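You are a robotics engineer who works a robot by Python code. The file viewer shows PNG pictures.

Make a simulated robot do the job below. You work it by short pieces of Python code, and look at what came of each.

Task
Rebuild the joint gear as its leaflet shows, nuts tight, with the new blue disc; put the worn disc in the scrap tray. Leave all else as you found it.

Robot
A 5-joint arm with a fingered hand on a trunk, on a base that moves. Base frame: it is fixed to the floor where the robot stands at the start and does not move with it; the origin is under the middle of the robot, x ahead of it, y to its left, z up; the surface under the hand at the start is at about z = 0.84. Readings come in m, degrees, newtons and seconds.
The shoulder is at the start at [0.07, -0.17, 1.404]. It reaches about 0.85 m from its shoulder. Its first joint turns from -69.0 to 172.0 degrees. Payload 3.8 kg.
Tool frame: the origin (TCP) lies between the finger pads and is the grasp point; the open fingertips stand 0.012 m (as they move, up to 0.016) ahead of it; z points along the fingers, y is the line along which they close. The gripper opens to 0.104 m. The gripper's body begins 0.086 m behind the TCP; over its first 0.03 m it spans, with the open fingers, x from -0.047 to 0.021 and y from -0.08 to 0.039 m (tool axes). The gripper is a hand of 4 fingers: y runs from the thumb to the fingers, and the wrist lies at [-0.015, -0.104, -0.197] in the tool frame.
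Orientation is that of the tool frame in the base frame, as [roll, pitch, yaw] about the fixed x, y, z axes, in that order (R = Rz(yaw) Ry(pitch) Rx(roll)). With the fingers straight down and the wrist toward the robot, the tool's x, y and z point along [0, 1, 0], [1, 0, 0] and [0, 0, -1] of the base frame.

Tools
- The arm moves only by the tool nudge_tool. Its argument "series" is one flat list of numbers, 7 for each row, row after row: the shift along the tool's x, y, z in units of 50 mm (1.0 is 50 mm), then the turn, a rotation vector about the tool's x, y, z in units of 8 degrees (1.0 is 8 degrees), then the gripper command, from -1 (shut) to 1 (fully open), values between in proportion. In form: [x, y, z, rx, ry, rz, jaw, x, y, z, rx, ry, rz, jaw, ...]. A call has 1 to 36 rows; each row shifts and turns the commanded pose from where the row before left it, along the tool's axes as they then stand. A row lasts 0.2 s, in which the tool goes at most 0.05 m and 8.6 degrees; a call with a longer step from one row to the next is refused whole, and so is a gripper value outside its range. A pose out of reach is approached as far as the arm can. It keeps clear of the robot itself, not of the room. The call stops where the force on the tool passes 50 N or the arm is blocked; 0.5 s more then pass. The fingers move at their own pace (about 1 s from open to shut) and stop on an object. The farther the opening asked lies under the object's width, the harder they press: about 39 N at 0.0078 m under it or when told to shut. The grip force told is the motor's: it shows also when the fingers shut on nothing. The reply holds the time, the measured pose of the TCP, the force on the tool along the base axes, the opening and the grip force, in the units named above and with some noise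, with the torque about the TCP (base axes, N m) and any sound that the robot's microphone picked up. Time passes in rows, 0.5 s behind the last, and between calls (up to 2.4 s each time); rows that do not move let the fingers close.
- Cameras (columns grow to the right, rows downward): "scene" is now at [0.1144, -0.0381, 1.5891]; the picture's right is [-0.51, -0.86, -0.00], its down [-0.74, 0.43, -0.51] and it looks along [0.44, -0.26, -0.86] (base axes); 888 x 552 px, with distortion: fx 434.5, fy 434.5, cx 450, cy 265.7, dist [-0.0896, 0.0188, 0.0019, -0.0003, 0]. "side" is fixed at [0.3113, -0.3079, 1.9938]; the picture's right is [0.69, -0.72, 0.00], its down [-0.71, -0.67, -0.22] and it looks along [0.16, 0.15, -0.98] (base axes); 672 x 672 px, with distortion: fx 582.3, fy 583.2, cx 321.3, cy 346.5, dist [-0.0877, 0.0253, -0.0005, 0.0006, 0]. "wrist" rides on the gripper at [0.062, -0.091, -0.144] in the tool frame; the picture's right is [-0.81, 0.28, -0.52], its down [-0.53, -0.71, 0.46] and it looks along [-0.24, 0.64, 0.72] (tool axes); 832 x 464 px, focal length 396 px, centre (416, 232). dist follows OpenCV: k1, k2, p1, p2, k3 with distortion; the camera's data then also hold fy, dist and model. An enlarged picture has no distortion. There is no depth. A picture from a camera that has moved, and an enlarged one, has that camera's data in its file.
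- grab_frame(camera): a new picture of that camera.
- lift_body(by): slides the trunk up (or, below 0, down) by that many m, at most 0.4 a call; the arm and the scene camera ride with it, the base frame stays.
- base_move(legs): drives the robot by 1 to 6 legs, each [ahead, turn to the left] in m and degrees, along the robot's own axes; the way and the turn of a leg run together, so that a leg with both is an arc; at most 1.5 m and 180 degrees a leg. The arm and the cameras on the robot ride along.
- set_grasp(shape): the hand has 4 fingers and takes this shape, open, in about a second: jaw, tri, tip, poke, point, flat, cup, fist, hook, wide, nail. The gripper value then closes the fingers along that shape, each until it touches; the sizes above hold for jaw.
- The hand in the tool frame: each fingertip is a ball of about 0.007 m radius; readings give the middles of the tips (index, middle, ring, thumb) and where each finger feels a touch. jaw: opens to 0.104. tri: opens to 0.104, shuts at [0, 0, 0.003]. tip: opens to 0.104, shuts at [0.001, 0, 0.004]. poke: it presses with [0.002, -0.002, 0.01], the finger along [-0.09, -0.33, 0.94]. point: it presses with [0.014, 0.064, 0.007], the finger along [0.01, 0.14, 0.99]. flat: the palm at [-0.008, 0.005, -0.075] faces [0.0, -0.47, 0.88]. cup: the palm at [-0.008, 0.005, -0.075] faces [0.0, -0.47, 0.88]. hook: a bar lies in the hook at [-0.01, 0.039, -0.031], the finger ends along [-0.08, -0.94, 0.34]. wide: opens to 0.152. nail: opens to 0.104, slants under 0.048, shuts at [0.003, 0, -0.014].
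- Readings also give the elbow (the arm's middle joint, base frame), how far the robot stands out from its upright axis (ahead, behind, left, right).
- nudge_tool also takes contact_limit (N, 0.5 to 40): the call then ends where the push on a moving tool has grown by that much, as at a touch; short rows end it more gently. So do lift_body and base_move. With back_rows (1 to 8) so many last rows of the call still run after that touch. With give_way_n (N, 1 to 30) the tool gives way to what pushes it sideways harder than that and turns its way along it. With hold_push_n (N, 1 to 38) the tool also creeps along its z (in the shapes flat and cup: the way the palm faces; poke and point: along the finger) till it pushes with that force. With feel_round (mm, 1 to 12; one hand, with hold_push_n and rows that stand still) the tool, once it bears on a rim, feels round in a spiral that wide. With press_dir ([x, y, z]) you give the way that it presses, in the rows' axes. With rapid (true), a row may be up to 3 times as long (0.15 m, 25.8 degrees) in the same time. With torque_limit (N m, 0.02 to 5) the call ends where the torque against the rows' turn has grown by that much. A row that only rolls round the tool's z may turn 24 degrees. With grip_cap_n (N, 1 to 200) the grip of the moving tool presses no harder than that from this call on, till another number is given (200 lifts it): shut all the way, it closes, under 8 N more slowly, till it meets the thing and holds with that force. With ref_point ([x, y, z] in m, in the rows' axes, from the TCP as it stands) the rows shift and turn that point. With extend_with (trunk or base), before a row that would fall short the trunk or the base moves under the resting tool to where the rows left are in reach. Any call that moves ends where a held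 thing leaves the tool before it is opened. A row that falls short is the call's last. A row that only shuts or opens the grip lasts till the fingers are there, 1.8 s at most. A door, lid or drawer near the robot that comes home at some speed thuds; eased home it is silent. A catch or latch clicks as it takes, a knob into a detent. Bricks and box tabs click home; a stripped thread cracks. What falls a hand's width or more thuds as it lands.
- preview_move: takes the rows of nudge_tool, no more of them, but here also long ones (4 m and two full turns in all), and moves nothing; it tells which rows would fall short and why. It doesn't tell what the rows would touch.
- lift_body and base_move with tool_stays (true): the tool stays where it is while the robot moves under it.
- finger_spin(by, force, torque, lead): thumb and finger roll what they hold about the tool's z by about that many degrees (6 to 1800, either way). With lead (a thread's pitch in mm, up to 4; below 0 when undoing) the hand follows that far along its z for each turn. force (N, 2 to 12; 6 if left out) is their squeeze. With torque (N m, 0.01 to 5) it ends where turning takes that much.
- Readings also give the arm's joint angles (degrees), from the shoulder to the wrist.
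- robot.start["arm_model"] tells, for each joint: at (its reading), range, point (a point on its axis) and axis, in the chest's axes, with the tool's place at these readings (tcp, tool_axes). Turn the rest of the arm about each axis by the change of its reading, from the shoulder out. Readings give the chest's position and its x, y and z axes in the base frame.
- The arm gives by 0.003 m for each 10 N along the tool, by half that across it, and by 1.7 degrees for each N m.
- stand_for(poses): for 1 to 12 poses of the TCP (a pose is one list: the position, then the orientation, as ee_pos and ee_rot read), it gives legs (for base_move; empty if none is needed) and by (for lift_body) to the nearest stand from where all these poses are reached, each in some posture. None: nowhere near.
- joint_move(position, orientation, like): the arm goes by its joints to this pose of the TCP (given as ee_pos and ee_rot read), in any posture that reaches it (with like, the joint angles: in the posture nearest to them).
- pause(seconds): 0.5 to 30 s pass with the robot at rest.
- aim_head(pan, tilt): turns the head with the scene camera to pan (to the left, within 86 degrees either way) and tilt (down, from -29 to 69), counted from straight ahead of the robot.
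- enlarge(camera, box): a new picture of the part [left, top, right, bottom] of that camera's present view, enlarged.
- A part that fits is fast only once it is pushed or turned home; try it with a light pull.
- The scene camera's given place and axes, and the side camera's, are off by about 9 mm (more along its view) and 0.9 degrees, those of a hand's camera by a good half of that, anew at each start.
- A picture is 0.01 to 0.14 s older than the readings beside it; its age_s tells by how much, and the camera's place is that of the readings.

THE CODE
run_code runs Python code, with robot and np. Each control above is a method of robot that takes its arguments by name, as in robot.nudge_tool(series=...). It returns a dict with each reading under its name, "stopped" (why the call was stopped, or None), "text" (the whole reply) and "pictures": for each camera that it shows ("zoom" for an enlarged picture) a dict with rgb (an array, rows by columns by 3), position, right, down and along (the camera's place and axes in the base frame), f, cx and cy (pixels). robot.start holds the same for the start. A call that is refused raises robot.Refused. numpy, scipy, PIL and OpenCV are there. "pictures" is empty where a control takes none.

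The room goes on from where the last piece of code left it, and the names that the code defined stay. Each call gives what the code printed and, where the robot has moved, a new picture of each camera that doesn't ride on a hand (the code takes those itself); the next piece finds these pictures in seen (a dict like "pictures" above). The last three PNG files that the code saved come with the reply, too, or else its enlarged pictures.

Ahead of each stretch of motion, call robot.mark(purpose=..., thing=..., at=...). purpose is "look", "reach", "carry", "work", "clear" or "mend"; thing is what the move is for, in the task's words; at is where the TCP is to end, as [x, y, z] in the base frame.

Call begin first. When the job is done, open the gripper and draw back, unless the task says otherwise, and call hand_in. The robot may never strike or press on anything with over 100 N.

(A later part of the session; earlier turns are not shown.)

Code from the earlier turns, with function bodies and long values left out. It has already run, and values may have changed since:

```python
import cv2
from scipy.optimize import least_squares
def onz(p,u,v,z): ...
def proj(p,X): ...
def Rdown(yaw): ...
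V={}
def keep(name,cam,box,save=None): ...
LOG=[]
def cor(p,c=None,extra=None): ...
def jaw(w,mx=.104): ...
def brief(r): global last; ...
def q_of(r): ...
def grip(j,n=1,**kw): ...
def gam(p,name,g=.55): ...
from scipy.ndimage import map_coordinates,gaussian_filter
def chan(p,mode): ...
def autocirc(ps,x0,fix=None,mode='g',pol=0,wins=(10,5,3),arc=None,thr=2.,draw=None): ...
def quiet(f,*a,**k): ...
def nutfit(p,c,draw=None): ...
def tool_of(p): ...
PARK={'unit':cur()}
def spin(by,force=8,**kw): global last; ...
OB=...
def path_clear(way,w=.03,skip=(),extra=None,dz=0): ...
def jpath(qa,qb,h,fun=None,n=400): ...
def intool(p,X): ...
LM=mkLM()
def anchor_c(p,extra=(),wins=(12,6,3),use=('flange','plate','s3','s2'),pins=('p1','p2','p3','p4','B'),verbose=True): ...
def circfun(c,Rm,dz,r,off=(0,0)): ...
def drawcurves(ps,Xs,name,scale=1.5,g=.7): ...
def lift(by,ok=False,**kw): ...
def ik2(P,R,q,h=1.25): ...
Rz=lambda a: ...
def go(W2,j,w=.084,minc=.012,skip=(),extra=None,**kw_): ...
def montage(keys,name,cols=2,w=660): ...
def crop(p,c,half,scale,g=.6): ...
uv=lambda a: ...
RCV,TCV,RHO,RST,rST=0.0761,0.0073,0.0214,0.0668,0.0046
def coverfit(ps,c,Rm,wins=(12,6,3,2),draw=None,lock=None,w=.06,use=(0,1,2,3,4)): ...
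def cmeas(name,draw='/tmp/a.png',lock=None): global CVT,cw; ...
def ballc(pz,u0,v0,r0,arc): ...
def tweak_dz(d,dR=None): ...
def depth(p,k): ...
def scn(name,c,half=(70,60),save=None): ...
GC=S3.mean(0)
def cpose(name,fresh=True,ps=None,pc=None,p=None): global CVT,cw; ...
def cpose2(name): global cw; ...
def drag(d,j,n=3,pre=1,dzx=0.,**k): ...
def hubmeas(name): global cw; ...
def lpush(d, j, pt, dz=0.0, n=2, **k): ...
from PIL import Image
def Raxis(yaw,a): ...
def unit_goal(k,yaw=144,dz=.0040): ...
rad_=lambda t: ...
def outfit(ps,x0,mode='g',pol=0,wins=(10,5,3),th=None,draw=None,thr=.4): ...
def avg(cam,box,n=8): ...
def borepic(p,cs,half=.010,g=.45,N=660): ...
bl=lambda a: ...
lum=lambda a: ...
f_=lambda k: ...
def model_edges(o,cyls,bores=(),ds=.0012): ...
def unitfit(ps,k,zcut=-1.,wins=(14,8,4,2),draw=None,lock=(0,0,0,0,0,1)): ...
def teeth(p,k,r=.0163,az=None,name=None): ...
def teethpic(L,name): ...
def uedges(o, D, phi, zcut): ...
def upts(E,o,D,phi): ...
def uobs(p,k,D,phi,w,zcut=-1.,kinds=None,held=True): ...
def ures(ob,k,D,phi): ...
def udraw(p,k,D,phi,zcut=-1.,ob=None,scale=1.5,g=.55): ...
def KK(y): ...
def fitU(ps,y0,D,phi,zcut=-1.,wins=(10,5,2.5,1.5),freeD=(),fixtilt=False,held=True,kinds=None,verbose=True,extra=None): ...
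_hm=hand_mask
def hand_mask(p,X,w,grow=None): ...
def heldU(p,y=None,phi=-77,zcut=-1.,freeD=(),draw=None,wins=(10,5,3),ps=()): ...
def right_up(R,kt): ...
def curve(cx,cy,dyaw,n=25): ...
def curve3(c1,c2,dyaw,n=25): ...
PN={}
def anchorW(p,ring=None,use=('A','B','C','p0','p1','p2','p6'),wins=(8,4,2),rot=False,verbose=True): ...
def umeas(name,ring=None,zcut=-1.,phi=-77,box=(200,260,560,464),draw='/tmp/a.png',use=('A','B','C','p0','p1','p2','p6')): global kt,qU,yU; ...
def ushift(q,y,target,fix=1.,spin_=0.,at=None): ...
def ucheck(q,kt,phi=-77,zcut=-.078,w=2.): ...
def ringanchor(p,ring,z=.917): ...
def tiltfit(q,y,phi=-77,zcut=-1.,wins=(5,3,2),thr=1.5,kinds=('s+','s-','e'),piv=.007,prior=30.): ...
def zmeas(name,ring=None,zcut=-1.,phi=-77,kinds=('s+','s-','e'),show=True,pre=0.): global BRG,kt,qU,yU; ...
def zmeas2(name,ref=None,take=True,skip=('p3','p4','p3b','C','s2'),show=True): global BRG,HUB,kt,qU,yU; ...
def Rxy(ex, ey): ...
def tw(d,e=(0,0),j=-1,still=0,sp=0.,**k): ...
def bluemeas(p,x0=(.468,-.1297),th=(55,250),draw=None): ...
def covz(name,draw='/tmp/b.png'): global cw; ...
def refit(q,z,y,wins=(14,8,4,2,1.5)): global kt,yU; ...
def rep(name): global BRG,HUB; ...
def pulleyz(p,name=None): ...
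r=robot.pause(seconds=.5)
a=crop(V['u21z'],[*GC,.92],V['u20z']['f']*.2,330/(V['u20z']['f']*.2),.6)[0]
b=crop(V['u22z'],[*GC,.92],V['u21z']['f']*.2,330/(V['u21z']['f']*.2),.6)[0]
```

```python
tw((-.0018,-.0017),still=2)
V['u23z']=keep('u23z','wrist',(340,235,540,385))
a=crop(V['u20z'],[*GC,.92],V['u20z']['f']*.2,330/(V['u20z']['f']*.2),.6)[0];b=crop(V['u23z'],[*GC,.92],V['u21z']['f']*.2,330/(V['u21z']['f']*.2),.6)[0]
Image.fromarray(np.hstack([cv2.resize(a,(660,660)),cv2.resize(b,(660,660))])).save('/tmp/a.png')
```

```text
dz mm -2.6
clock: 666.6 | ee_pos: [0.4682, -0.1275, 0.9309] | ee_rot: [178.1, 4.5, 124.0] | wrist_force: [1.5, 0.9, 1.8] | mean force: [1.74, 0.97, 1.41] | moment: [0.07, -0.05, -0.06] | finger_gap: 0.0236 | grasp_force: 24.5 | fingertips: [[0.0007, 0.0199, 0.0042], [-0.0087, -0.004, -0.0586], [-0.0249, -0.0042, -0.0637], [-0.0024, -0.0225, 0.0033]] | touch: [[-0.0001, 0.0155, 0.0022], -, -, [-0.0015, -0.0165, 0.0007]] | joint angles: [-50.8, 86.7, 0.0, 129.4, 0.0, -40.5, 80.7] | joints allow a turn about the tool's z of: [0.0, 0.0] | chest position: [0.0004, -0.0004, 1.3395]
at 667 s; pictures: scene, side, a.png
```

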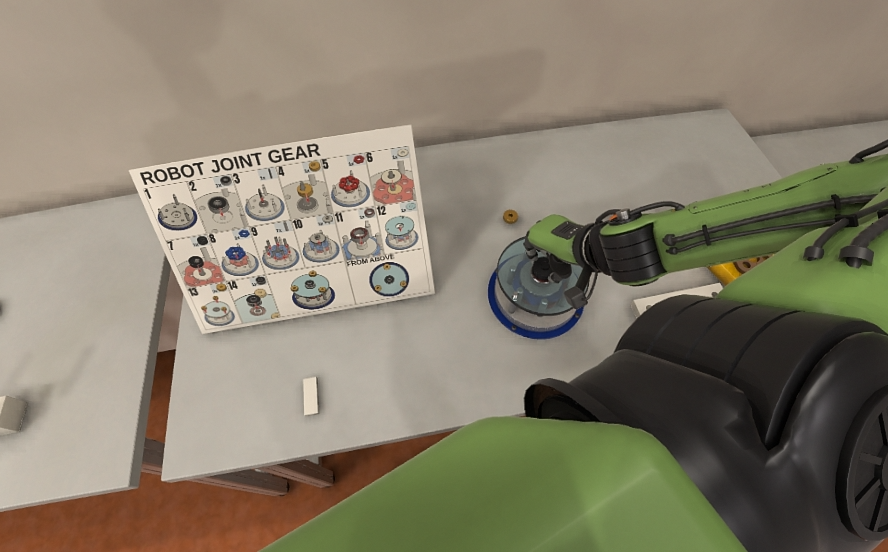

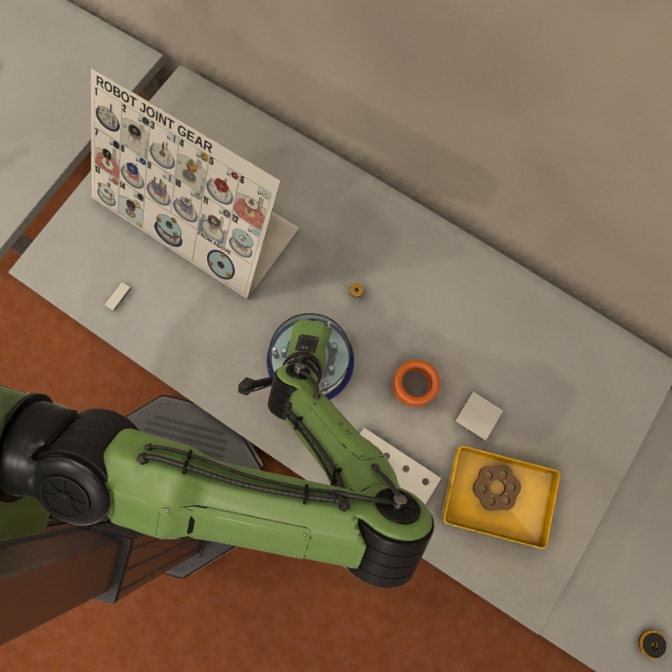

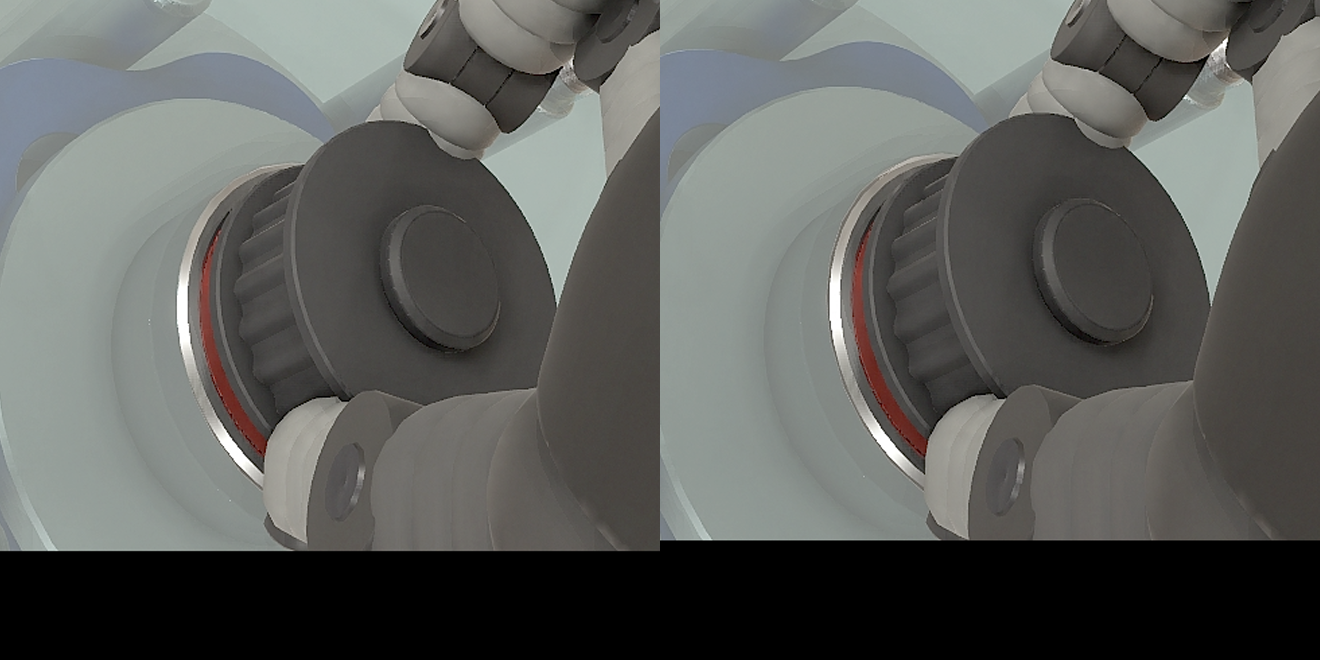

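```python
robot.mark(purpose='clear',thing='pulley with its shaft',at=[float(GC[0]),float(GC[1]),.975])
grip(jaw(.046),1)
OB['pulley']=('c',GC.copy(),.019,.940)
for i in list(range(36,50))+list(range(52,82)):
    r=LOG[i];print(i,round(r['clock']),np.round(r['ee_pos'],4),round(r['ee_rot'][2]),round(r['chest position'][2],3),'gap',r.get('finger_gap'),'F',r.get('mean force') or r.get('wrist_force'),'M',r.get('moment'),{k:r.get(k) for k in ('fingers rolled','strokes') if k in r},str(r.get('stopped'))[:90])
print([k for k in V if 'nut' in k.lower()])
```

```text
clock: 668.1 | ee_pos: [0.4671, -0.1292, 0.9315] | ee_rot: [178.4, 4.4, 124.0] | wrist_force: [1.3, -1.2, 4.2] | mean force: [1.06, -0.13, 2.38] | moment: [-0.09, 0.11, 0.02] | finger_gap: 0.0489 | grasp_force: 0.0 | fingertips: [[-0.0008, 0.0303, 0.0038], [-0.0091, -0.0034, -0.0479], [-0.0251, -0.0065, -0.0562], [-0.0005, -0.0345, 0.003]] | touch: [-, -, -, [0.0032, -0.0378, 0.0121]] | joint angles: [-51.1, 87.2, 0.0, 129.4, 0.0, -40.4, 81.2] | joints allow a turn about the tool's z of: [0.0, 0.0] | chest position: [0.0006, 0.0003, 1.341]
36 58 [ 0.4456 -0.1935  0.9902] 120 1.476 gap 0.0456 F [0.4, -0.5, 0.3] M [-0.01, -0.01, -0.01] {} None
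37 59 [ 0.4459 -0.1934  0.935 ] 120 1.422 gap 0.0456 F [-0.2, 0.1, -0.6] M [-0.02, 0.02, 0.0] {} None
38 84 [ 0.4457 -0.1937  0.9346] 120 1.422 gap 0.0326 F [0.59, 0.4, 0.11] M [0.03, 0.0, -0.01] {'fingers rolled': -361.0, 'strokes': 11} None
39 87 [ 0.4456 -0.1952  0.9356] 120 1.422 gap 0.0249 F [1.32, 0.45, -0.03] M [-0.01, 0.0, -0.03] {'fingers rolled': 0.0, 'strokes': 0} the wrist has no room to roll
40 112 [ 0.4453 -0.1953  0.9358] 120 1.422 gap 0.0345 F [0.3, 0.4, 0.3] M [0.0, 0.01, -0.02] {'fingers rolled': -390.0, 'strokes': 12} None
41 112 [ 0.445  -0.1926  0.9387] 120 1.426 gap 0.0333 F [-0.5, 0.3, 0.3] M [0.01, 0.02, 0.0] {} None
42 137 [ 0.4451 -0.1928  0.9384] 120 1.426 gap 0.0352 F [0.3, 0.08, 0.12] M [0.02, -0.02, 0.01] {'fingers rolled': -391.0, 'strokes': 11} None
43 138 [ 0.4452 -0.1925  0.9386] 120 1.426 gap 0.0234 F [0.26, 0.16, 0.21] M [0.01, -0.05, 0.01] {} None
44 139 [ 0.4449 -0.1939  0.9415] 120 1.428 gap 0.0232 F [0.7, 0.5, -0.2] M [-0.02, 0.01, -0.01] {} None
45 140 [ 0.4449 -0.193   0.9812] 120 1.467 gap 0.0232 F [0.5, 0.0, -0.5] M [-0.02, -0.02, -0.01] {} None
46 142 [ 0.4067 -0.3678  0.911 ] 130 1.469 gap 0.0232 F [0.2, 0.2, -1.0] M [0.0, 0.01, -0.03] {} None
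47 143 [ 0.408  -0.3665  0.8817] 130 1.438 gap 0.0232 F [0.2, -0.2, -0.3] M [0.03, 0.01, 0.0] {} None
48 144 [ 0.4089 -0.3672  0.8745] 130 1.43 gap 0.0236 F [-1.3, -0.1, 2.0] M [0.01, 0.02, 0.01] {} the force on the tool changed by as much as was asked; the commanded pose is now the measu
49 146 [ 0.4087 -0.367   0.8745] 130 1.43 gap 0.0416 F [-0.14, -0.21, 0.27] M [-0.01, 0.01, 0.01] {} None
52 153 [ 0.4244 -0.0803  0.9526] 135 1.336 gap 0.0425 F [-1.1, 1.0, 0.7] M [0.02, -0.05, 0.02] {} None
53 154 [ 0.4241 -0.0798  0.9358] 135 1.32 gap 0.0425 F [-0.6, 0.4, 0.2] M [-0.03, 0.0, 0.0] {} None
54 180 [ 0.4241 -0.0802  0.9353] 135 1.32 gap 0.0325 F [1.1, 1.59, -0.07] M [-0.01, 0.01, 0.0] {'fingers rolled': -389.0, 'strokes': 12} None
55 205 [ 0.4241 -0.0804  0.9351] 135 1.32 gap 0.0355 F [0.23, 0.5, 0.24] M [0.0, -0.02, -0.02] {'fingers rolled': -387.0, 'strokes': 11} None
56 206 [ 0.4262 -0.0807  0.9401] 135 1.325 gap 0.0342 F [0.1, -0.9, -0.9] M [-0.01, 0.01, 0.01] {} None
57 231 [ 0.4263 -0.0809  0.9397] 135 1.325 gap 0.0313 F [0.5, 0.68, -0.1] M [0.01, 0.02, 0.02] {'fingers rolled': -372.0, 'strokes': 11} None
58 232 [ 0.4264 -0.0807  0.9397] 135 1.325 gap 0.0268 F [-0.17, 0.22, -0.14] M [-0.02, 0.02, 0.02] {} None
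59 233 [ 0.4256 -0.0802  0.9512] 135 1.336 gap 0.0272 F [-0.8, 0.0, -1.3] M [-0.01, 0.02, 0.02] {} None
60 235 [ 0.4253 -0.0799  1.081 ] 135 1.467 gap 0.0272 F [0.1, 0.4, 0.1] M [0.0, -0.04, 0.03] {} None
61 238 [ 0.399  -0.3225  0.9084] 130 1.467 gap 0.0263 F [1.3, 0.4, -1.3] M [-0.03, 0.03, 0.01] {} None
62 239 [ 0.4    -0.323   0.8823] 130 1.44 gap 0.0269 F [-0.1, -0.3, -0.5] M [-0.02, -0.02, -0.03] {} None
63 240 [ 0.4005 -0.3224  0.875 ] 130 1.433 gap 0.025 F [-1.1, 0.9, 0.4] M [0.04, 0.01, -0.01] {} the force on the tool changed by as much as was asked; the commanded pose is now the measu
64 242 [ 0.4003 -0.3221  0.8754] 130 1.433 gap 0.0414 F [-0.21, -0.08, -0.31] M [0.0, 0.04, -0.03] {} None
65 243 [ 0.3992 -0.3221  0.9101] 130 1.468 gap 0.0414 F [-0.7, 0.3, 0.4] M [0.0, -0.04, 0.07] {} None
66 246 [ 0.535  -0.1178  1.0749] 135 1.468 gap 0.043 F [0.0, 0.5, 0.4] M [0.02, -0.02, 0.0] {} None
67 248 [ 0.5343 -0.1179  0.9513] 135 1.344 gap 0.043 F [0.1, 0.9, -0.5] M [0.01, -0.03, -0.02] {} None
68 249 [ 0.5339 -0.1175  0.937 ] 135 1.33 gap 0.043 F [-0.6, -0.6, 0.8] M [-0.01, 0.0, -0.01] {} None
69 275 [ 0.5349 -0.1203  0.9363] 135 1.33 gap 0.0323 F [-0.03, 0.09, 0.04] M [-0.02, 0.03, 0.0] {'fingers rolled': -391.0, 'strokes': 12} None
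70 300 [ 0.5349 -0.1204  0.9362] 135 1.33 gap 0.0314 F [0.71, 0.83, -0.17] M [-0.01, 0.01, 0.0] {'fingers rolled': -387.0, 'strokes': 11} None
71 300 [ 0.5353 -0.121   0.9392] 135 1.333 gap 0.034 F [-0.1, 0.3, 0.6] M [-0.04, -0.02, 0.01] {} None
72 323 [ 0.5354 -0.1212  0.939 ] 135 1.333 gap 0.034 F [0.89, 0.49, -0.02] M [0.01, -0.03, -0.01] {'fingers rolled': -368.0, 'strokes': 10} None
73 324 [ 0.5356 -0.1209  0.939 ] 135 1.333 gap 0.027 F [0.24, -0.18, 0.14] M [0.05, -0.02, -0.01] {} None
74 325 [ 0.5354 -0.1187  0.9518] 135 1.346 gap 0.0268 F [0.4, 0.1, -0.9] M [-0.02, 0.01, -0.05] {} None
75 327 [ 0.6393 -0.1003  1.0288] 135 1.346 gap 0.0268 F [0.2, -0.4, -1.3] M [0.0, 0.0, -0.01] {} None
76 329 [ 0.6402 -0.0979  0.8615] 135 1.179 gap 0.0268 F [-0.5, 0.4, -0.9] M [-0.01, 0.01, -0.02] {} None
77 331 [ 0.6408 -0.099   0.855 ] 135 1.173 gap 0.0267 F [1.0, 0.2, 0.9] M [0.02, 0.01, 0.01] {} the force on the tool changed by as much as was asked; the commanded pose is now the measu
78 332 [ 0.6406 -0.0991  0.8547] 135 1.173 gap 0.0399 F [0.21, 0.0, 0.27] M [0.03, -0.02, -0.04] {} None
79 335 [ 0.64   -0.0994  1.0553] 135 1.373 gap 0.04 F [0.9, 0.1, -0.4] M [-0.02, 0.0, 0.0] {} None
80 336 [ 0.6409 -0.0993  1.0556] 135 1.374 gap 0.1499 F [-0.6, -0.1, -0.7] M [0.04, -0.01, -0.01] {} None
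81 338 [ 0.4714 -0.1333  0.9457] 135 1.375 gap 0.1521 F [0.1, 0.3, -0.6] M [-0.03, -0.01, 0.01] {} None
['w1_nutB', 'w20_nut', 'w21_nut', 'w22_nut', 'w23_nut', 'w24_nut', 'w25_nut', 'w26_nut', 'w28_nut', 'w29_nut', 'w30_nut', 'w31_nut', 'w32_nut', 'w33_nut', 'w34_nut', 'w35_nut', 'w36_nut', 'w37_nut', 'w38_nut', 'w39_nut', 'w40_nut']
at 668 s; pictures: scene, side
```

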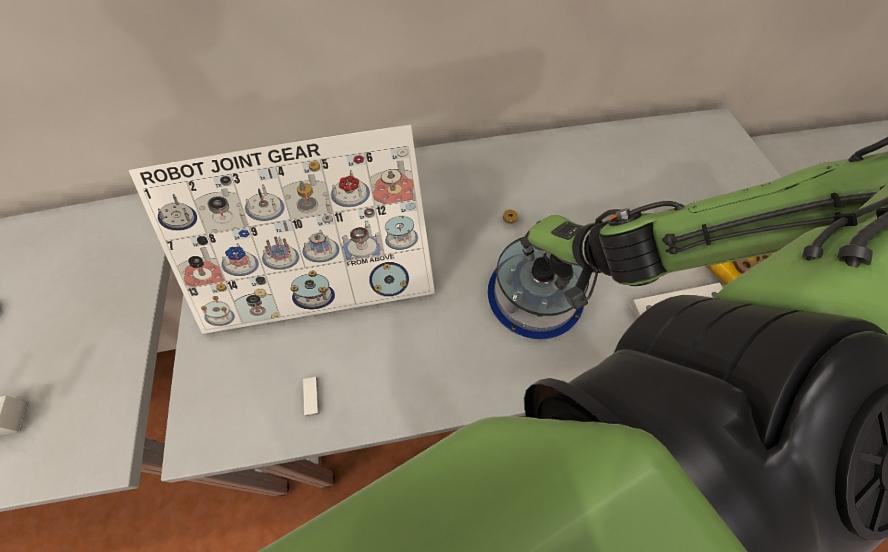

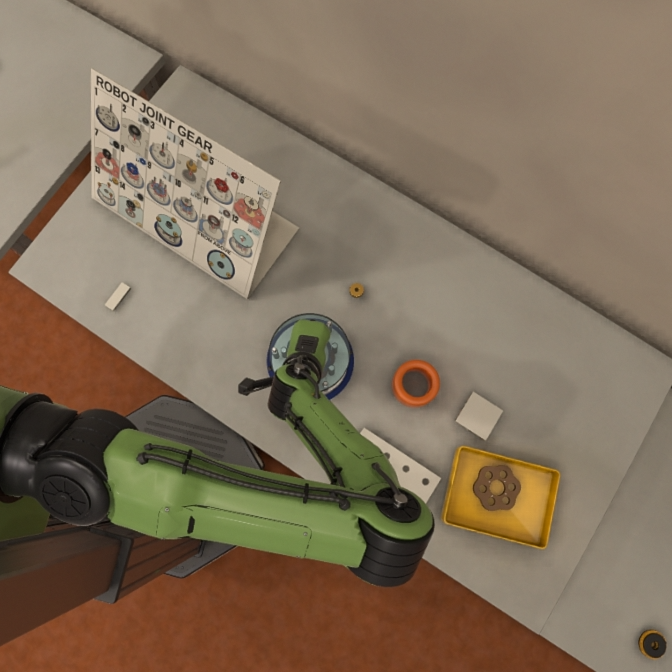

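```python
PB,RB_=PARK['nutB'];qg,hg,e=ik2(PB,Rdown(130),np.array([-56.8,61.8,86,10.7,53.8]),1.43);print(qg,hg)
hh=hg+.037
W=jpath(q_of(last),qg,hh);print(path_clear(W,.046),np.array([w[0] for w in W]).round(3))
robot.mark(purpose='reach',thing='thumb nut',at=[float(v) for v in PB])
lift(hh-last['chest position'][2])
W=jpath(q_of(last),qg,last['chest position'][2]);go(W,jaw(.044),w=.046)
gam(keep('n0s','side',(262,306,358,402)),'/tmp/a.png',.7)
gam(scn('n0c',[*GC,.9],(75,62)),'/tmp/b.png',.7)
gam(keep('n0w','wrist',(300,210,540,400)),'/tmp/c.png',.7)
```

```text
[-56.6904  61.4592  85.5804  11.2475  53.3019] 1.4324022769769056
{'gear': 0.031, 'nutC': 0.032, 'nutB': 0.027, 'rack': 0.038, 'studC': 0.038} [[ 0.467 -0.127  1.061]
 [ 0.472 -0.153  1.033]
 [ 0.471 -0.181  1.007]
 [ 0.466 -0.21   0.983]
 [ 0.456 -0.239  0.962]
 [ 0.441 -0.268  0.942]
 [ 0.422 -0.297  0.925]
 [ 0.4   -0.323  0.911]]
clock: 670.1 | ee_pos: [0.4671, -0.1292, 1.0575] | ee_rot: [178.3, 4.6, 124.0] | wrist_force: [-0.3, -0.3, -0.9] | moment: [0.0, -0.02, 0.03] | finger_gap: 0.0461 | grasp_force: 0.0 | fingertips: [[-0.0008, 0.0303, 0.0038], [-0.0093, -0.0043, -0.0472], [-0.0251, -0.0065, -0.0562], [0.0003, -0.0317, 0.0029]] | joint angles: [-50.9, 86.3, 0.0, 129.4, 0.0, -40.4, 80.3] | chest position: [0.0009, 0.0005, 1.4683]
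   path 7 {'gear': 0.029, 'nutC': 0.031, 'nutB': 0.026, 'rack': 0.037, 'studC': 0.037} end [ 0.3997 -0.3232  0.9096]
clock: 671.9 | ee_pos: [0.3991, -0.3242, 0.9077] | ee_rot: [179.8, 0.1, 129.8] | wrist_force: [0.1, -0.5, 0.5] | moment: [0.03, -0.03, -0.02] | finger_gap: 0.0425 | grasp_force: 0.1 | fingertips: [[-0.0006, 0.0291, 0.0038], [-0.0093, -0.0043, -0.0472], [-0.0251, -0.0065, -0.0562], [0.0003, -0.0305, 0.0033]] | joint angles: [-56.5, 61.0, 0.0, 85.3, 0.0, 11.4, 52.9] | joints allow a turn about the tool's z of: [0.0, 0.0] | chest position: [0.0004, -0.0016, 1.4687]
at 672 s; pictures: scene, side, a.png, b.png, c.png
```

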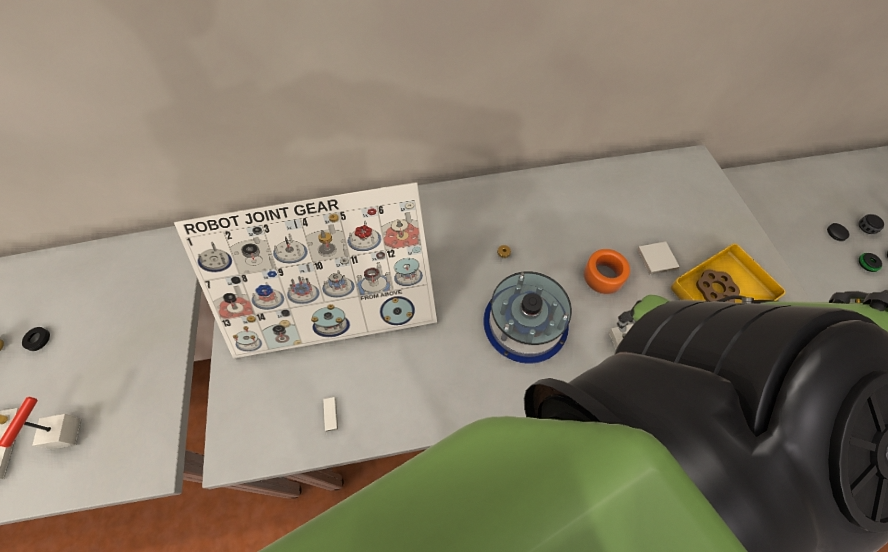

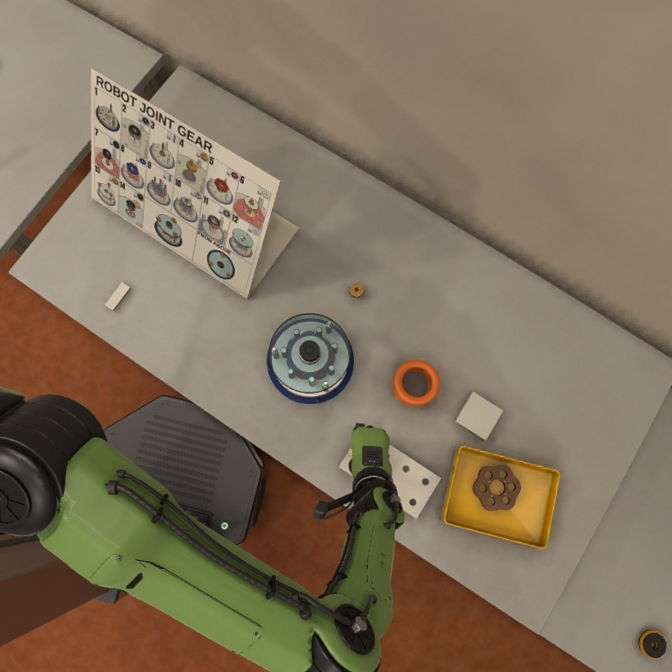

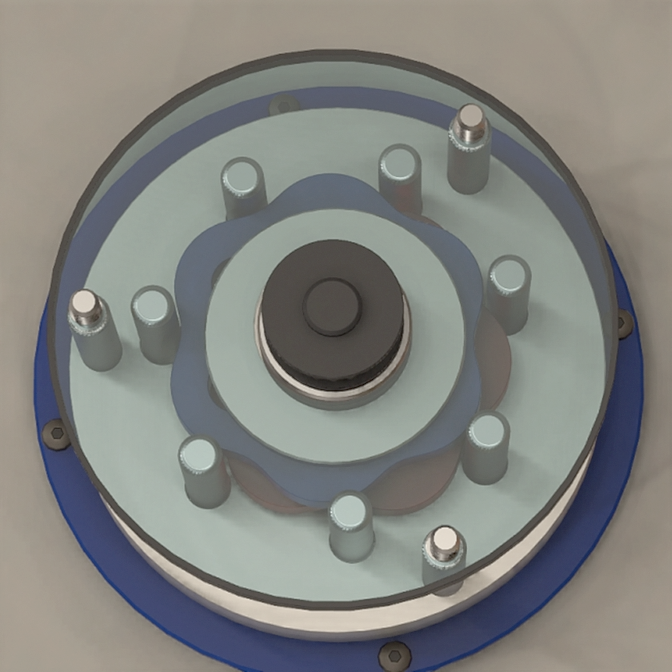

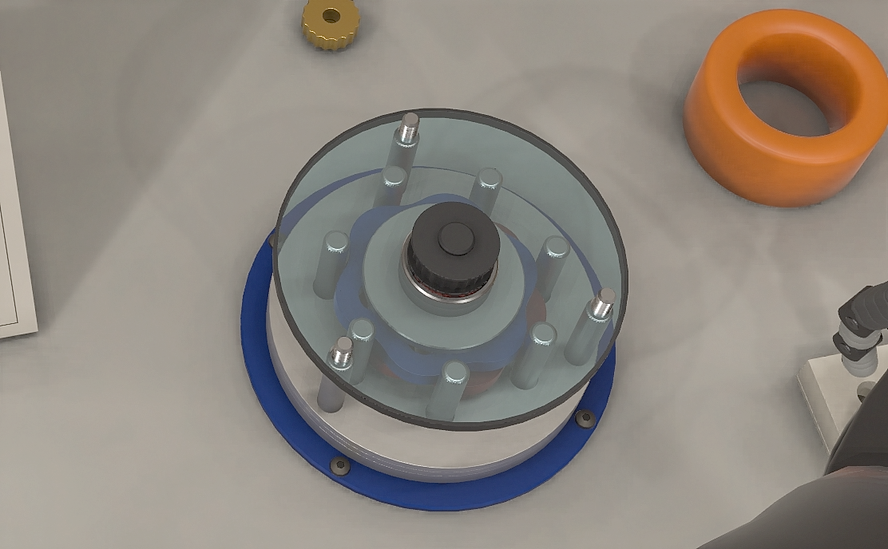

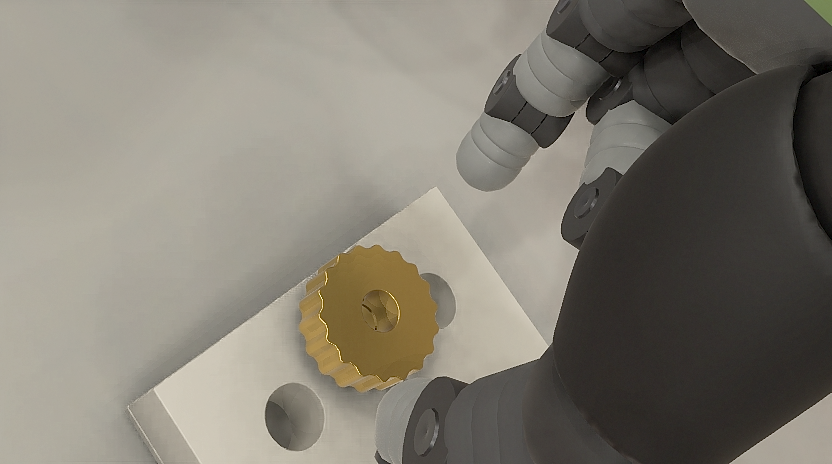

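```python
def survey(ps,pc,tag):
    print(tag);qc=anchor_c(pc,use=('flange','s3','s2'));r_=lambda v:((np.array(v[:2])-GC)*1000).round(2)
    a=quiet(autocirc,[ps],[*GC,.935,.019],fix={2:.935,3:.019},pol=1,wins=(8,4,2),arc=(-30,130));b=quiet(autocirc,[qc],[*GC,.935,.019],fix={2:.935,3:.019},pol=1,wins=(8,4,2),arc=(-90,70))
    c=quiet(autocirc,[ps],[*GC,.9022,.0355],fix={2:.9022,3:.0355},wins=(8,4,2),thr=1.);d=quiet(autocirc,[qc],[*GC,.9022,.0355],fix={2:.9022,3:.0355},wins=(6,4,2),thr=1.)
    def dz(a,b,z):
        o1=np.array(cor(ps)['position']);o2=np.array(cor(qc)['position']);v1=(a[:2]-o1[:2])/(z-o1[2]);v2=(b[:2]-o2[:2])/(z-o2[2]);t=np.linalg.lstsq((v1-v2)[:,None],b[:2]-a[:2],rcond=None)[0][0];return round(z+t,4),r_(a[:2]+v1*t)
    print('  pulley side',r_(a),'scene',r_(b),dz(a,b,.935));print('  carrier side',r_(c),'scene',r_(d),dz(c,d,.9022))
    k_=coverfit([qc,ps],np.r_[GC,.916],Rz(10),w=.03,use=(0,),lock=[0,0,0,0,0,1],wins=(14,8,4,2))
    H=k_[0]+np.array([[RST*np.cos(a),RST*np.sin(a),-.0037] for a in np.radians([0,120,240])])@k_[1].T;print('  cover under z',H[:,2].round(4),'centre',r_(H.mean(0)))
    print('  pins r',[round(float(np.linalg.norm(quiet(autocirc,[ps],[*LM[k]['x'][:2],.913,.0046],fix={2:.913,3:.0046},pol=-1,wins=(10,5,3,2),thr=.8)[:2]-GC)),4) for k in ['p0','p1','p2','p3','p4','p5','p6']])
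survey(V['s0_gear'],V['c0_gear'],'start');survey(V['n0s'],V['n0c'],'now')
xb=outfit([V['n0s']],[.4686,-.128,.896,41.6],wins=(10,6,4,2))
a=crop(V['s0_gear'],[*GC,.91],V['s0_gear']['f']*.085,330/(V['s0_gear']['f']*.085),.7)[0];b=crop(V['n0s'],[*GC,.91],V['n0s']['f']*.085,330/(V['n0s']['f']*.085),.7)[0]
V['n0cz']=scn('n0cz',[*GC,.92],(30,24))
c=crop(V['c0_gear'],[*GC,.92],V['c0_gear']['f']*.055,330/(V['c0_gear']['f']*.055),.6)[0];d=crop(V['n0cz'],[*GC,.92],V['n0cz']['f']*.05,330/(V['n0cz']['f']*.05),.6)[0]
R_=lambda i:cv2.resize(i,(660,660));Image.fromarray(np.vstack([np.hstack([R_(a),R_(b)]),np.hstack([R_(c),R_(d)])])).save('/tmp/a.png')
```

```text
start
   t mm [ 1.09  1.08 -0.66] [(61, 99, 0.11), (20, 30, 0.05), (23, 30, 0.01)]
  pulley side [0.01 0.04] scene [ 0.67 -0.42] (np.float64(0.9366), array([-0.23, -0.23]))
  carrier side [-0.2   0.03] scene [-0.28 -0.11] (np.float64(0.9023), array([-0.21,  0.02]))
   cover [ 0.4688 -0.1311  0.9163] axis [ 0.004 -0.006  1.   ] az 10.0 [(470, 510), (0, 0), (0, 0), (0, 0), (0, 0)] 
  cover under z [0.9124 0.9131 0.9123] centre [-0.34 -0.14]
  pins r [0.049, 0.0493, 0.0501, 0.0506, 0.0505, 0.0498, 0.0491]
now
   t mm [ 0.48 -0.06 -0.76] [(60, 101, 0.08), (24, 30, 0.0), (25, 30, 0.0)]
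  pulley side [0.3  0.47] scene [ 0.8  -0.04] (np.float64(0.9364), array([0.09, 0.24]))
  carrier side [0.2  0.61] scene [0.41 0.44] (np.float64(0.9027), array([0.12, 0.53]))
   cover [ 0.4687 -0.1307  0.9162] axis [ 0.003 -0.006  1.   ] az 10.0 [(530, 578), (0, 0), (0, 0), (0, 0), (0, 0)] 
  cover under z [0.9124 0.913  0.9122] centre [-0.44  0.28]
  pins r [0.049, 0.0494, 0.0502, 0.0505, 0.0504, 0.0498, 0.0492]
   outline [ 0.4687 -0.128   0.896  42.0387] rel [-0.38  2.97] 222 / 361
at 672 s; pictures: a.png
```

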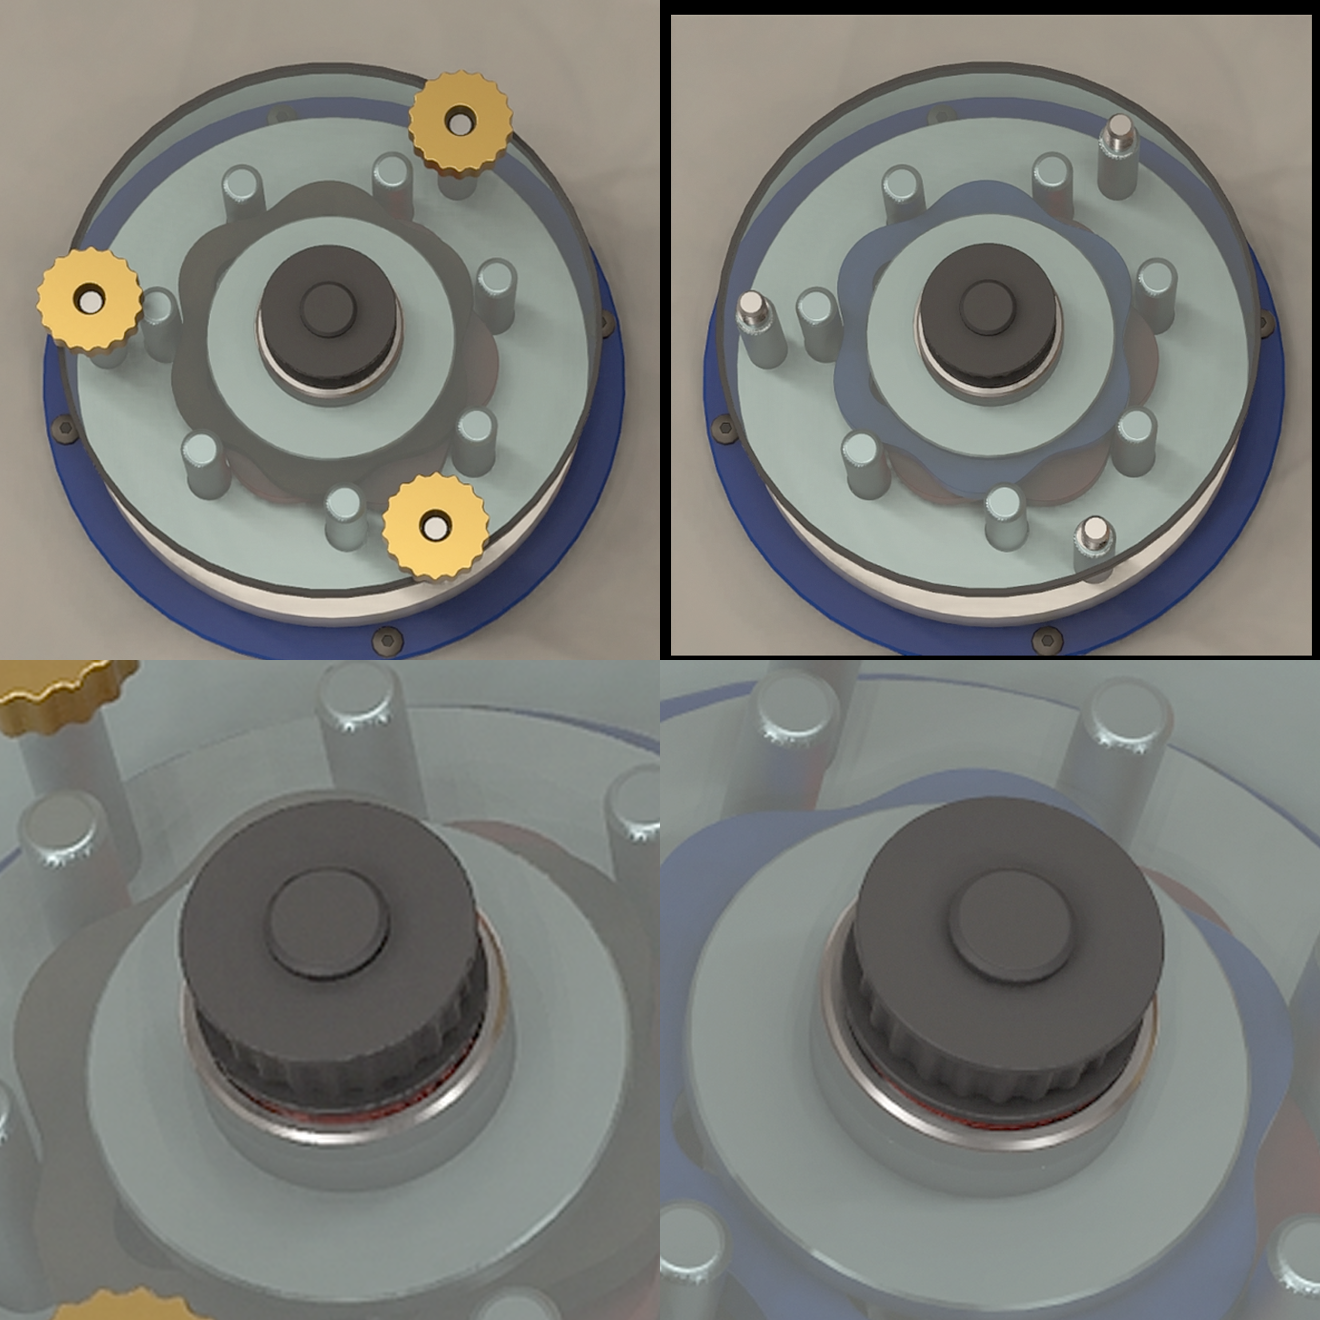

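```python
p=V['n0w'];c0=onz(cor(p),380,311,.8745);x=autocirc([p],[*c0,.0047],fix={2:.8745},wins=(8,4,2),draw='/tmp/a.png');print(tool_of(p)[0],intool(p,x))
ks_=[k for k in V if k.endswith('_nut')]
for k in ks_: print(k,tool_of(V[k])[0].round(4))
montage(ks_[1:7]+ks_[7:13],'/tmp/b.png',cols=3,w=440);montage(ks_[13:],'/tmp/c.png',cols=3,w=440)
```

```text
circ [ 0.3982 -0.3237  0.8745  0.0046] inliers 62 / 96
[ 0.3978 -0.3257  0.9055] [0.0013 0.0015 0.031 ]
w20_nut [ 0.4443 -0.1938  0.9892]
w21_nut [ 0.4435 -0.1942  0.9356]
w22_nut [ 0.4434 -0.1945  0.9353]
w23_nut [ 0.4447 -0.1929  0.9342]
w24_nut [ 0.4444 -0.193   0.9344]
w25_nut [ 0.4435 -0.1933  0.938 ]
w26_nut [ 0.4443 -0.1949  0.9388]
w28_nut [ 0.4075 -0.368   0.8802]
w29_nut [ 0.4077 -0.3672  0.8734]
w30_nut [ 0.4246 -0.0807  0.9509]
w31_nut [ 0.4251 -0.0804  0.9365]
w32_nut [ 0.426  -0.0813  0.9353]
w33_nut [ 0.4253 -0.0823  0.938 ]
w34_nut [ 0.4238 -0.0812  0.9511]
w35_nut [ 0.3995 -0.323   0.8742]
w36_nut [ 0.5343 -0.12    0.9507]
w37_nut [ 0.5342 -0.1194  0.9364]
w38_nut [ 0.5341 -0.1213  0.9378]
w39_nut [ 0.5342 -0.1206  0.9502]
w40_nut [ 0.6401 -0.0997  0.8539]
at 672 s; pictures: a.png, b.png, c.png
```

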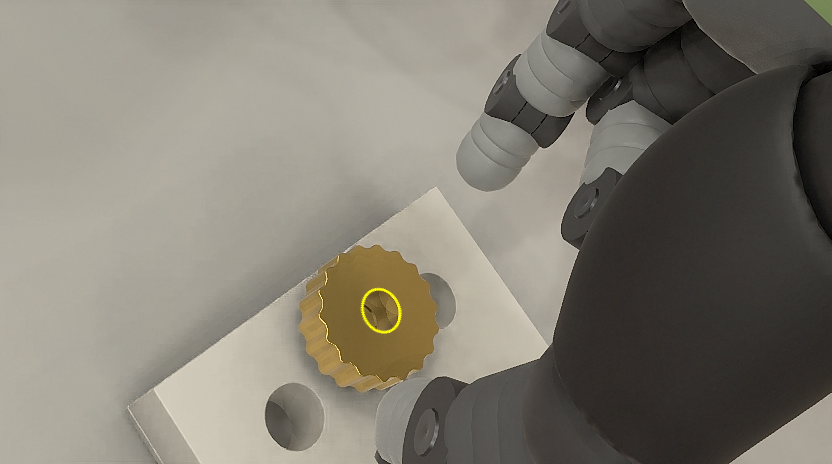

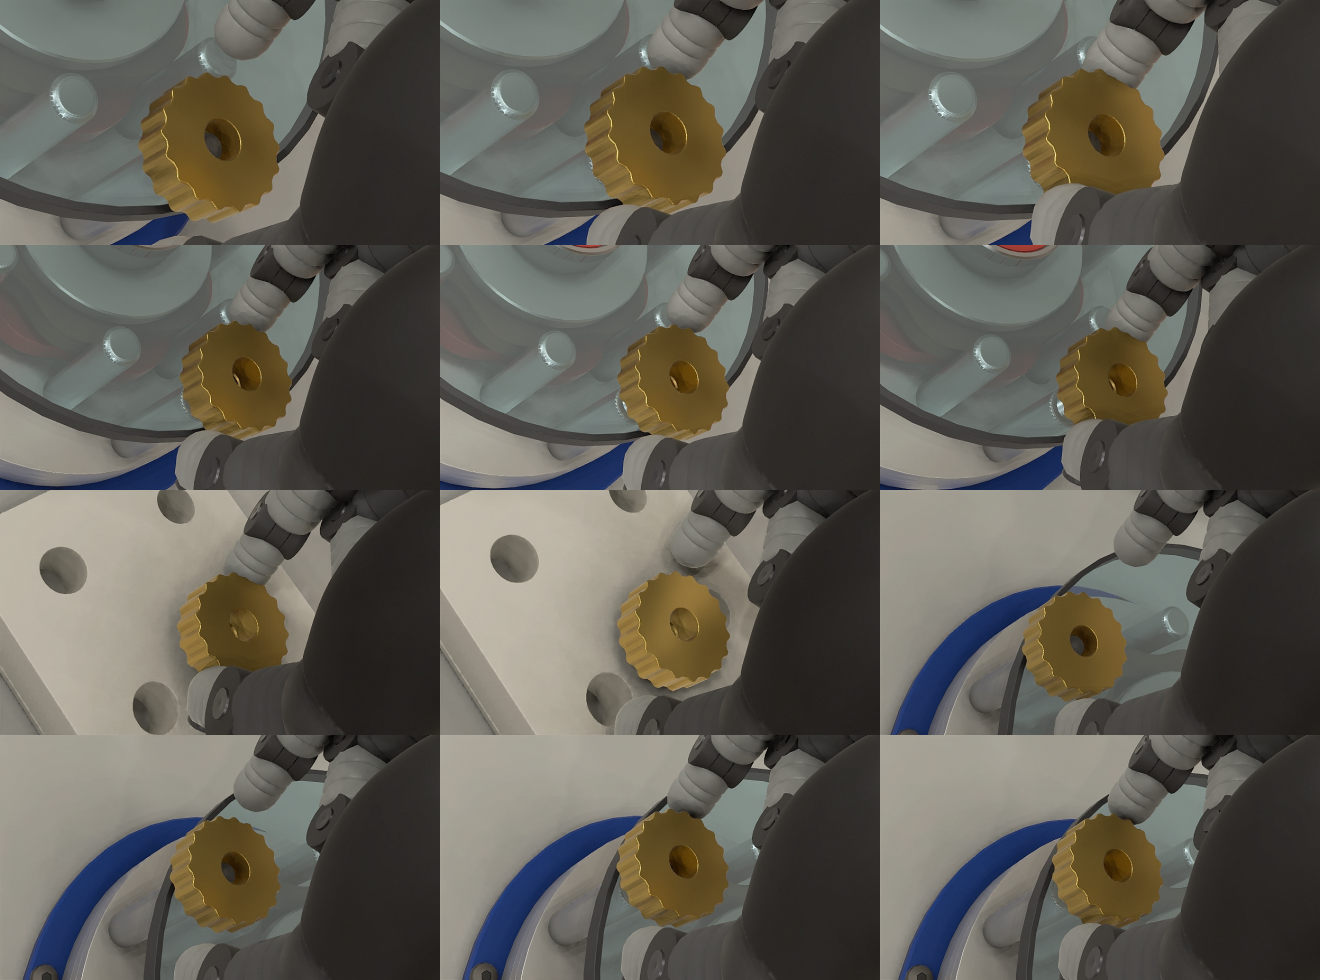

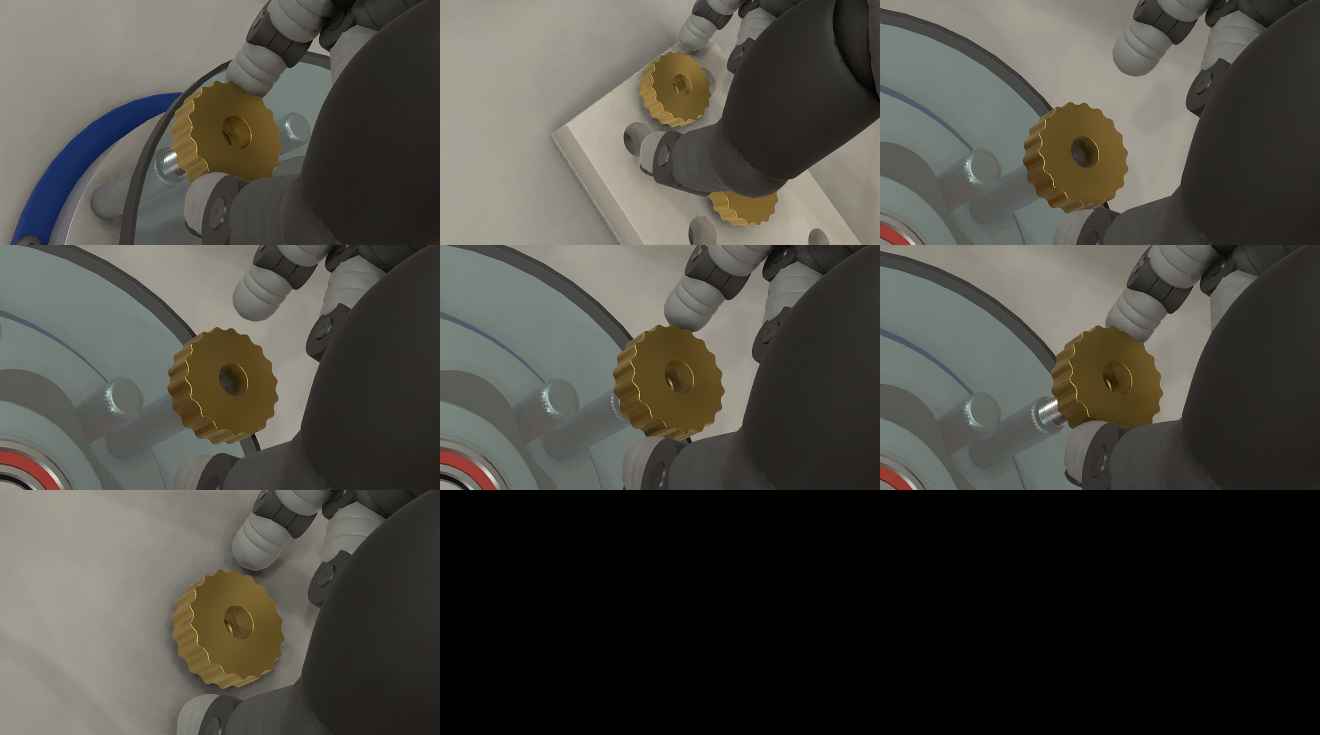

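```python
S3d={k:PN[k][:2].copy() for k in 'ABC'}
p=V['s0_gear'];q=cor(p)
for k in 'ABC':
    x=autocirc([p],[*S3d[k],.934,.0047],fix={2:.934},mode='gold',pol=1,wins=(8,4,2));print(k,((x[:2]-S3d[k])*1000).round(2))
x=autocirc([p],[*S3d['A'],.934,.0047],fix={2:.934},mode='gold',pol=1,wins=(8,4,2))
th=np.radians(np.arange(-40,130,.5));rs=np.arange(.012,.017,.00002);I=gaussian_filter(chan(p,'gold'),.8)
U=proj(q,np.stack([x[0]+rs[None]*np.cos(th)[:,None],x[1]+rs[None]*np.sin(th)[:,None],.934+0*rs[None]+0*th[:,None]],-1).reshape(-1,3))
g=np.gradient(map_coordinates(I,[U[:,1],U[:,0]],order=3).reshape(len(th),-1),axis=1);r_=rs[g.argmin(1)]
best=min((np.linalg.lstsq(np.c_[1+0*th,np.cos(n*th),np.sin(n*th),np.cos(2*n*th),np.sin(2*n*th)],r_,rcond=None)[1][0],n) for n in range(12,26));n=best[1]
co=np.linalg.lstsq(np.c_[1+0*th,np.cos(n*th),np.sin(n*th),np.cos(2*n*th),np.sin(2*n*th)],r_,rcond=None)[0];ph=np.arctan2(co[2],co[1])/n
co2=np.linalg.lstsq(np.c_[1+0*th,np.cos(n*(th-ph)),np.cos(2*n*(th-ph)),np.cos(3*n*(th-ph))],r_,rcond=None)[0];print(n,co2*1000,r_.min(),r_.max());NT,NP=n,co2
```

```text
circ [ 0.5346 -0.1197  0.934   0.0045] inliers 120 / 120
A [-0.38 -0.29]
   circ [ 0.426  -0.0798  0.934   0.0045] inliers 120 / 120
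B [-0.24 -0.33]
   circ [ 0.4459 -0.1938  0.934   0.0045] inliers 120 / 120
C [-0.24 -0.19]
   circ [ 0.5346 -0.1197  0.934   0.0045] inliers 120 / 120
18 [14.2985  0.4657  0.0391 -0.0198] 0.013839999999999925 0.014819999999999885
at 672 s; pictures: none, as the robot has not moved
```

```python
goldc=lambda a:(a[...,0]-a[...,2])/(a.sum(2)+30)*600
NUT=dict(T=.0085,rb=.0045)
def nutpts(E,y,T):
    c,Rm=KK(y[:5]);kind,t=E[:,0],E[:,1];u=NT*(t-y[5]);r=np.where(kind==2,NUT['rb'],NP[0]+NP[1]*np.cos(u)+NP[2]*np.cos(2*u))
    return c+np.c_[r*np.cos(t),r*np.sin(t),np.where(kind==1,-T,0.)]@Rm.T
def nutpose(p,c0,tilt=(0,0),fixtilt=True,freeT=False,held=True,draw=None,verbose=True,fixxy=False,w0=10):
    q=cor(p);y=np.r_[c0,tilt,0.];T=NUT['T'];G_=gaussian_filter(chan(p,goldc),.8);L_=gaussian_filter(chan(p,'g'),.8);o=np.array(q['position'])-c0;a0=np.arctan2(o[1],o[0])
    E=np.array([(0,a0+np.radians(t)) for t in np.arange(97,263,1.5)]+[(1,a0+np.radians(t)) for t in np.arange(-62,62,1.5)]+[(2,a0+np.radians(t)) for t in np.arange(-80,80,8.)]);amp=NP.copy()
    for it,w in enumerate((w0,5,3,3,2,1.5)):
        NP[1:]=0 if it<2 else amp[1:]
        X=nutpts(E,y,T);U=proj(q,X);c,Rm=KK(y[:5]);Tt=proj(q,X+1e-4*np.c_[-np.sin(E[:,1]),np.cos(E[:,1]),0*E[:,1]])-U;N=np.c_[Tt[:,1],-Tt[:,0]];N/=np.linalg.norm(N,axis=1)[:,None]
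        N*=np.sign(((proj(q,X+1e-4*np.c_[np.cos(E[:,1]),np.sin(E[:,1]),0*E[:,1]])-U)*N).sum(1))[:,None]
        ww=max(w,7) if it<3 else w;s=np.arange(-ww,ww+.01,.25);pp=U[:,None]+s[None,:,None]*N[:,None];ins=(pp.min((1,2))>1)&(pp[...,0].max(1)<G_.shape[1]-2)&(pp[...,1].max(1)<G_.shape[0]-2)
        g=np.where((E[:,0]==2)[:,None],np.abs(np.gradient(map_coordinates(L_,[pp[...,1],pp[...,0]],order=1,mode='nearest'),.25,axis=1))*4,-np.gradient(map_coordinates(G_,[pp[...,1],pp[...,0]],order=1,mode='nearest'),.25,axis=1));i=g.argmax(1)
        m=ins&(g.max(1)>8)&(i>0)&(i<len(s)-1)&(E[:,0]<2)
        if p['cam']=='wrist' and held: m&=~_hm(p,X,.028 if held is True else held,.0005)
        Eo,No,Uo=E[m],N[m],pp[np.arange(len(E)),i][m]
        def f(x): return np.r_[((proj(q,nutpts(Eo,x[:6],x[6]))-Uo)*No).sum(1),(x[3:5]-tilt)*(1e4 if fixtilt else 3),(x[6]-NUT['T'])*(10 if freeT else 1e6),(x[:2]-c0[:2])*(1e6 if fixxy else 0),(x[5]-y[5])*.1]
        if it==2: y[5]=min(np.linspace(0,2*np.pi/NT,24,endpoint=False),key=lambda ph:np.abs(f(np.r_[y[:5],ph,T])).clip(0,4).sum())
        s_=least_squares(f,np.r_[y,T],x_scale=[.001]*3+[.02,.02,.05,.001],loss='cauchy',f_scale=3. if it<2 else .2*w+.2);y,T=s_.x[:6],s_.x[6]
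    NP[:]=amp
    if verbose: print('   nut',y[:3].round(4),'tilt',np.degrees(y[3:5]).round(1),'phase',round(np.degrees(y[5])%20,1),'T',round(T,4),'inl',int((np.abs(s_.fun[:-6])<.7).sum()),'/',len(Eo),('tool '+str(intool(p,y).round(4))) if p['cam']=='wrist' else '')
    if draw: drawcurves([p],[nutpts(Eo,y,T),circfun(y[:3],KK(y[:5])[1],0,NUT['rb'])(np.linspace(0,6.28,24))],draw)
    return y
yn=nutpose(V['n0w'],np.array([.3982,-.3237,.8745]),freeT=True,held=.044,draw='/tmp/a.png')
for k,c in (('w21_nut',[*S3d['C'],.934]),('w31_nut',[*S3d['B'],.934]),('w37_nut',[*S3d['A'],.934]),('w29_nut',[.4078,-.368,.874]),('w40_nut',[.640,-.0997,.854])):
    x=quiet(nutfit,V[k],np.array(c));yn=nutpose(V[k],x[:3],freeT=True,held=.044,draw='/tmp/b.png')
```

```text
nut [ 0.3981 -0.3237  0.874 ] tilt [-0. -0.] phase 1.3 T 0.0095 inl 165 / 190 tool [0.0013 0.0015 0.0315]
   nut [ 0.4441 -0.1946  0.9355] tilt [-0.  0.] phase 2.2 T 0.0093 inl 139 / 172 tool [-0.0007  0.0004  0.0001]
   nut [ 0.4254 -0.0795  0.9358] tilt [-0.  0.] phase 2.5 T 0.0093 inl 151 / 184 tool [0.0003 0.0009 0.0008]
   nut [ 0.5337 -0.1187  0.9357] tilt [-0. -0.] phase 2.8 T 0.0092 inl 159 / 190 tool [0.0009 0.0002 0.0007]
   nut [ 0.4067 -0.3679  0.8774] tilt [-0. -0.] phase 5.7 T 0.009 inl 116 / 154 tool [ 0.0001 -0.0012 -0.0039]
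   nut [ 0.6384 -0.0994  0.8569] tilt [ 0. -0.] phase 5.6 T 0.0091 inl 131 / 164 tool [ 0.0014 -0.0009 -0.0031]
at 672 s; pictures: a.png, b.png
```

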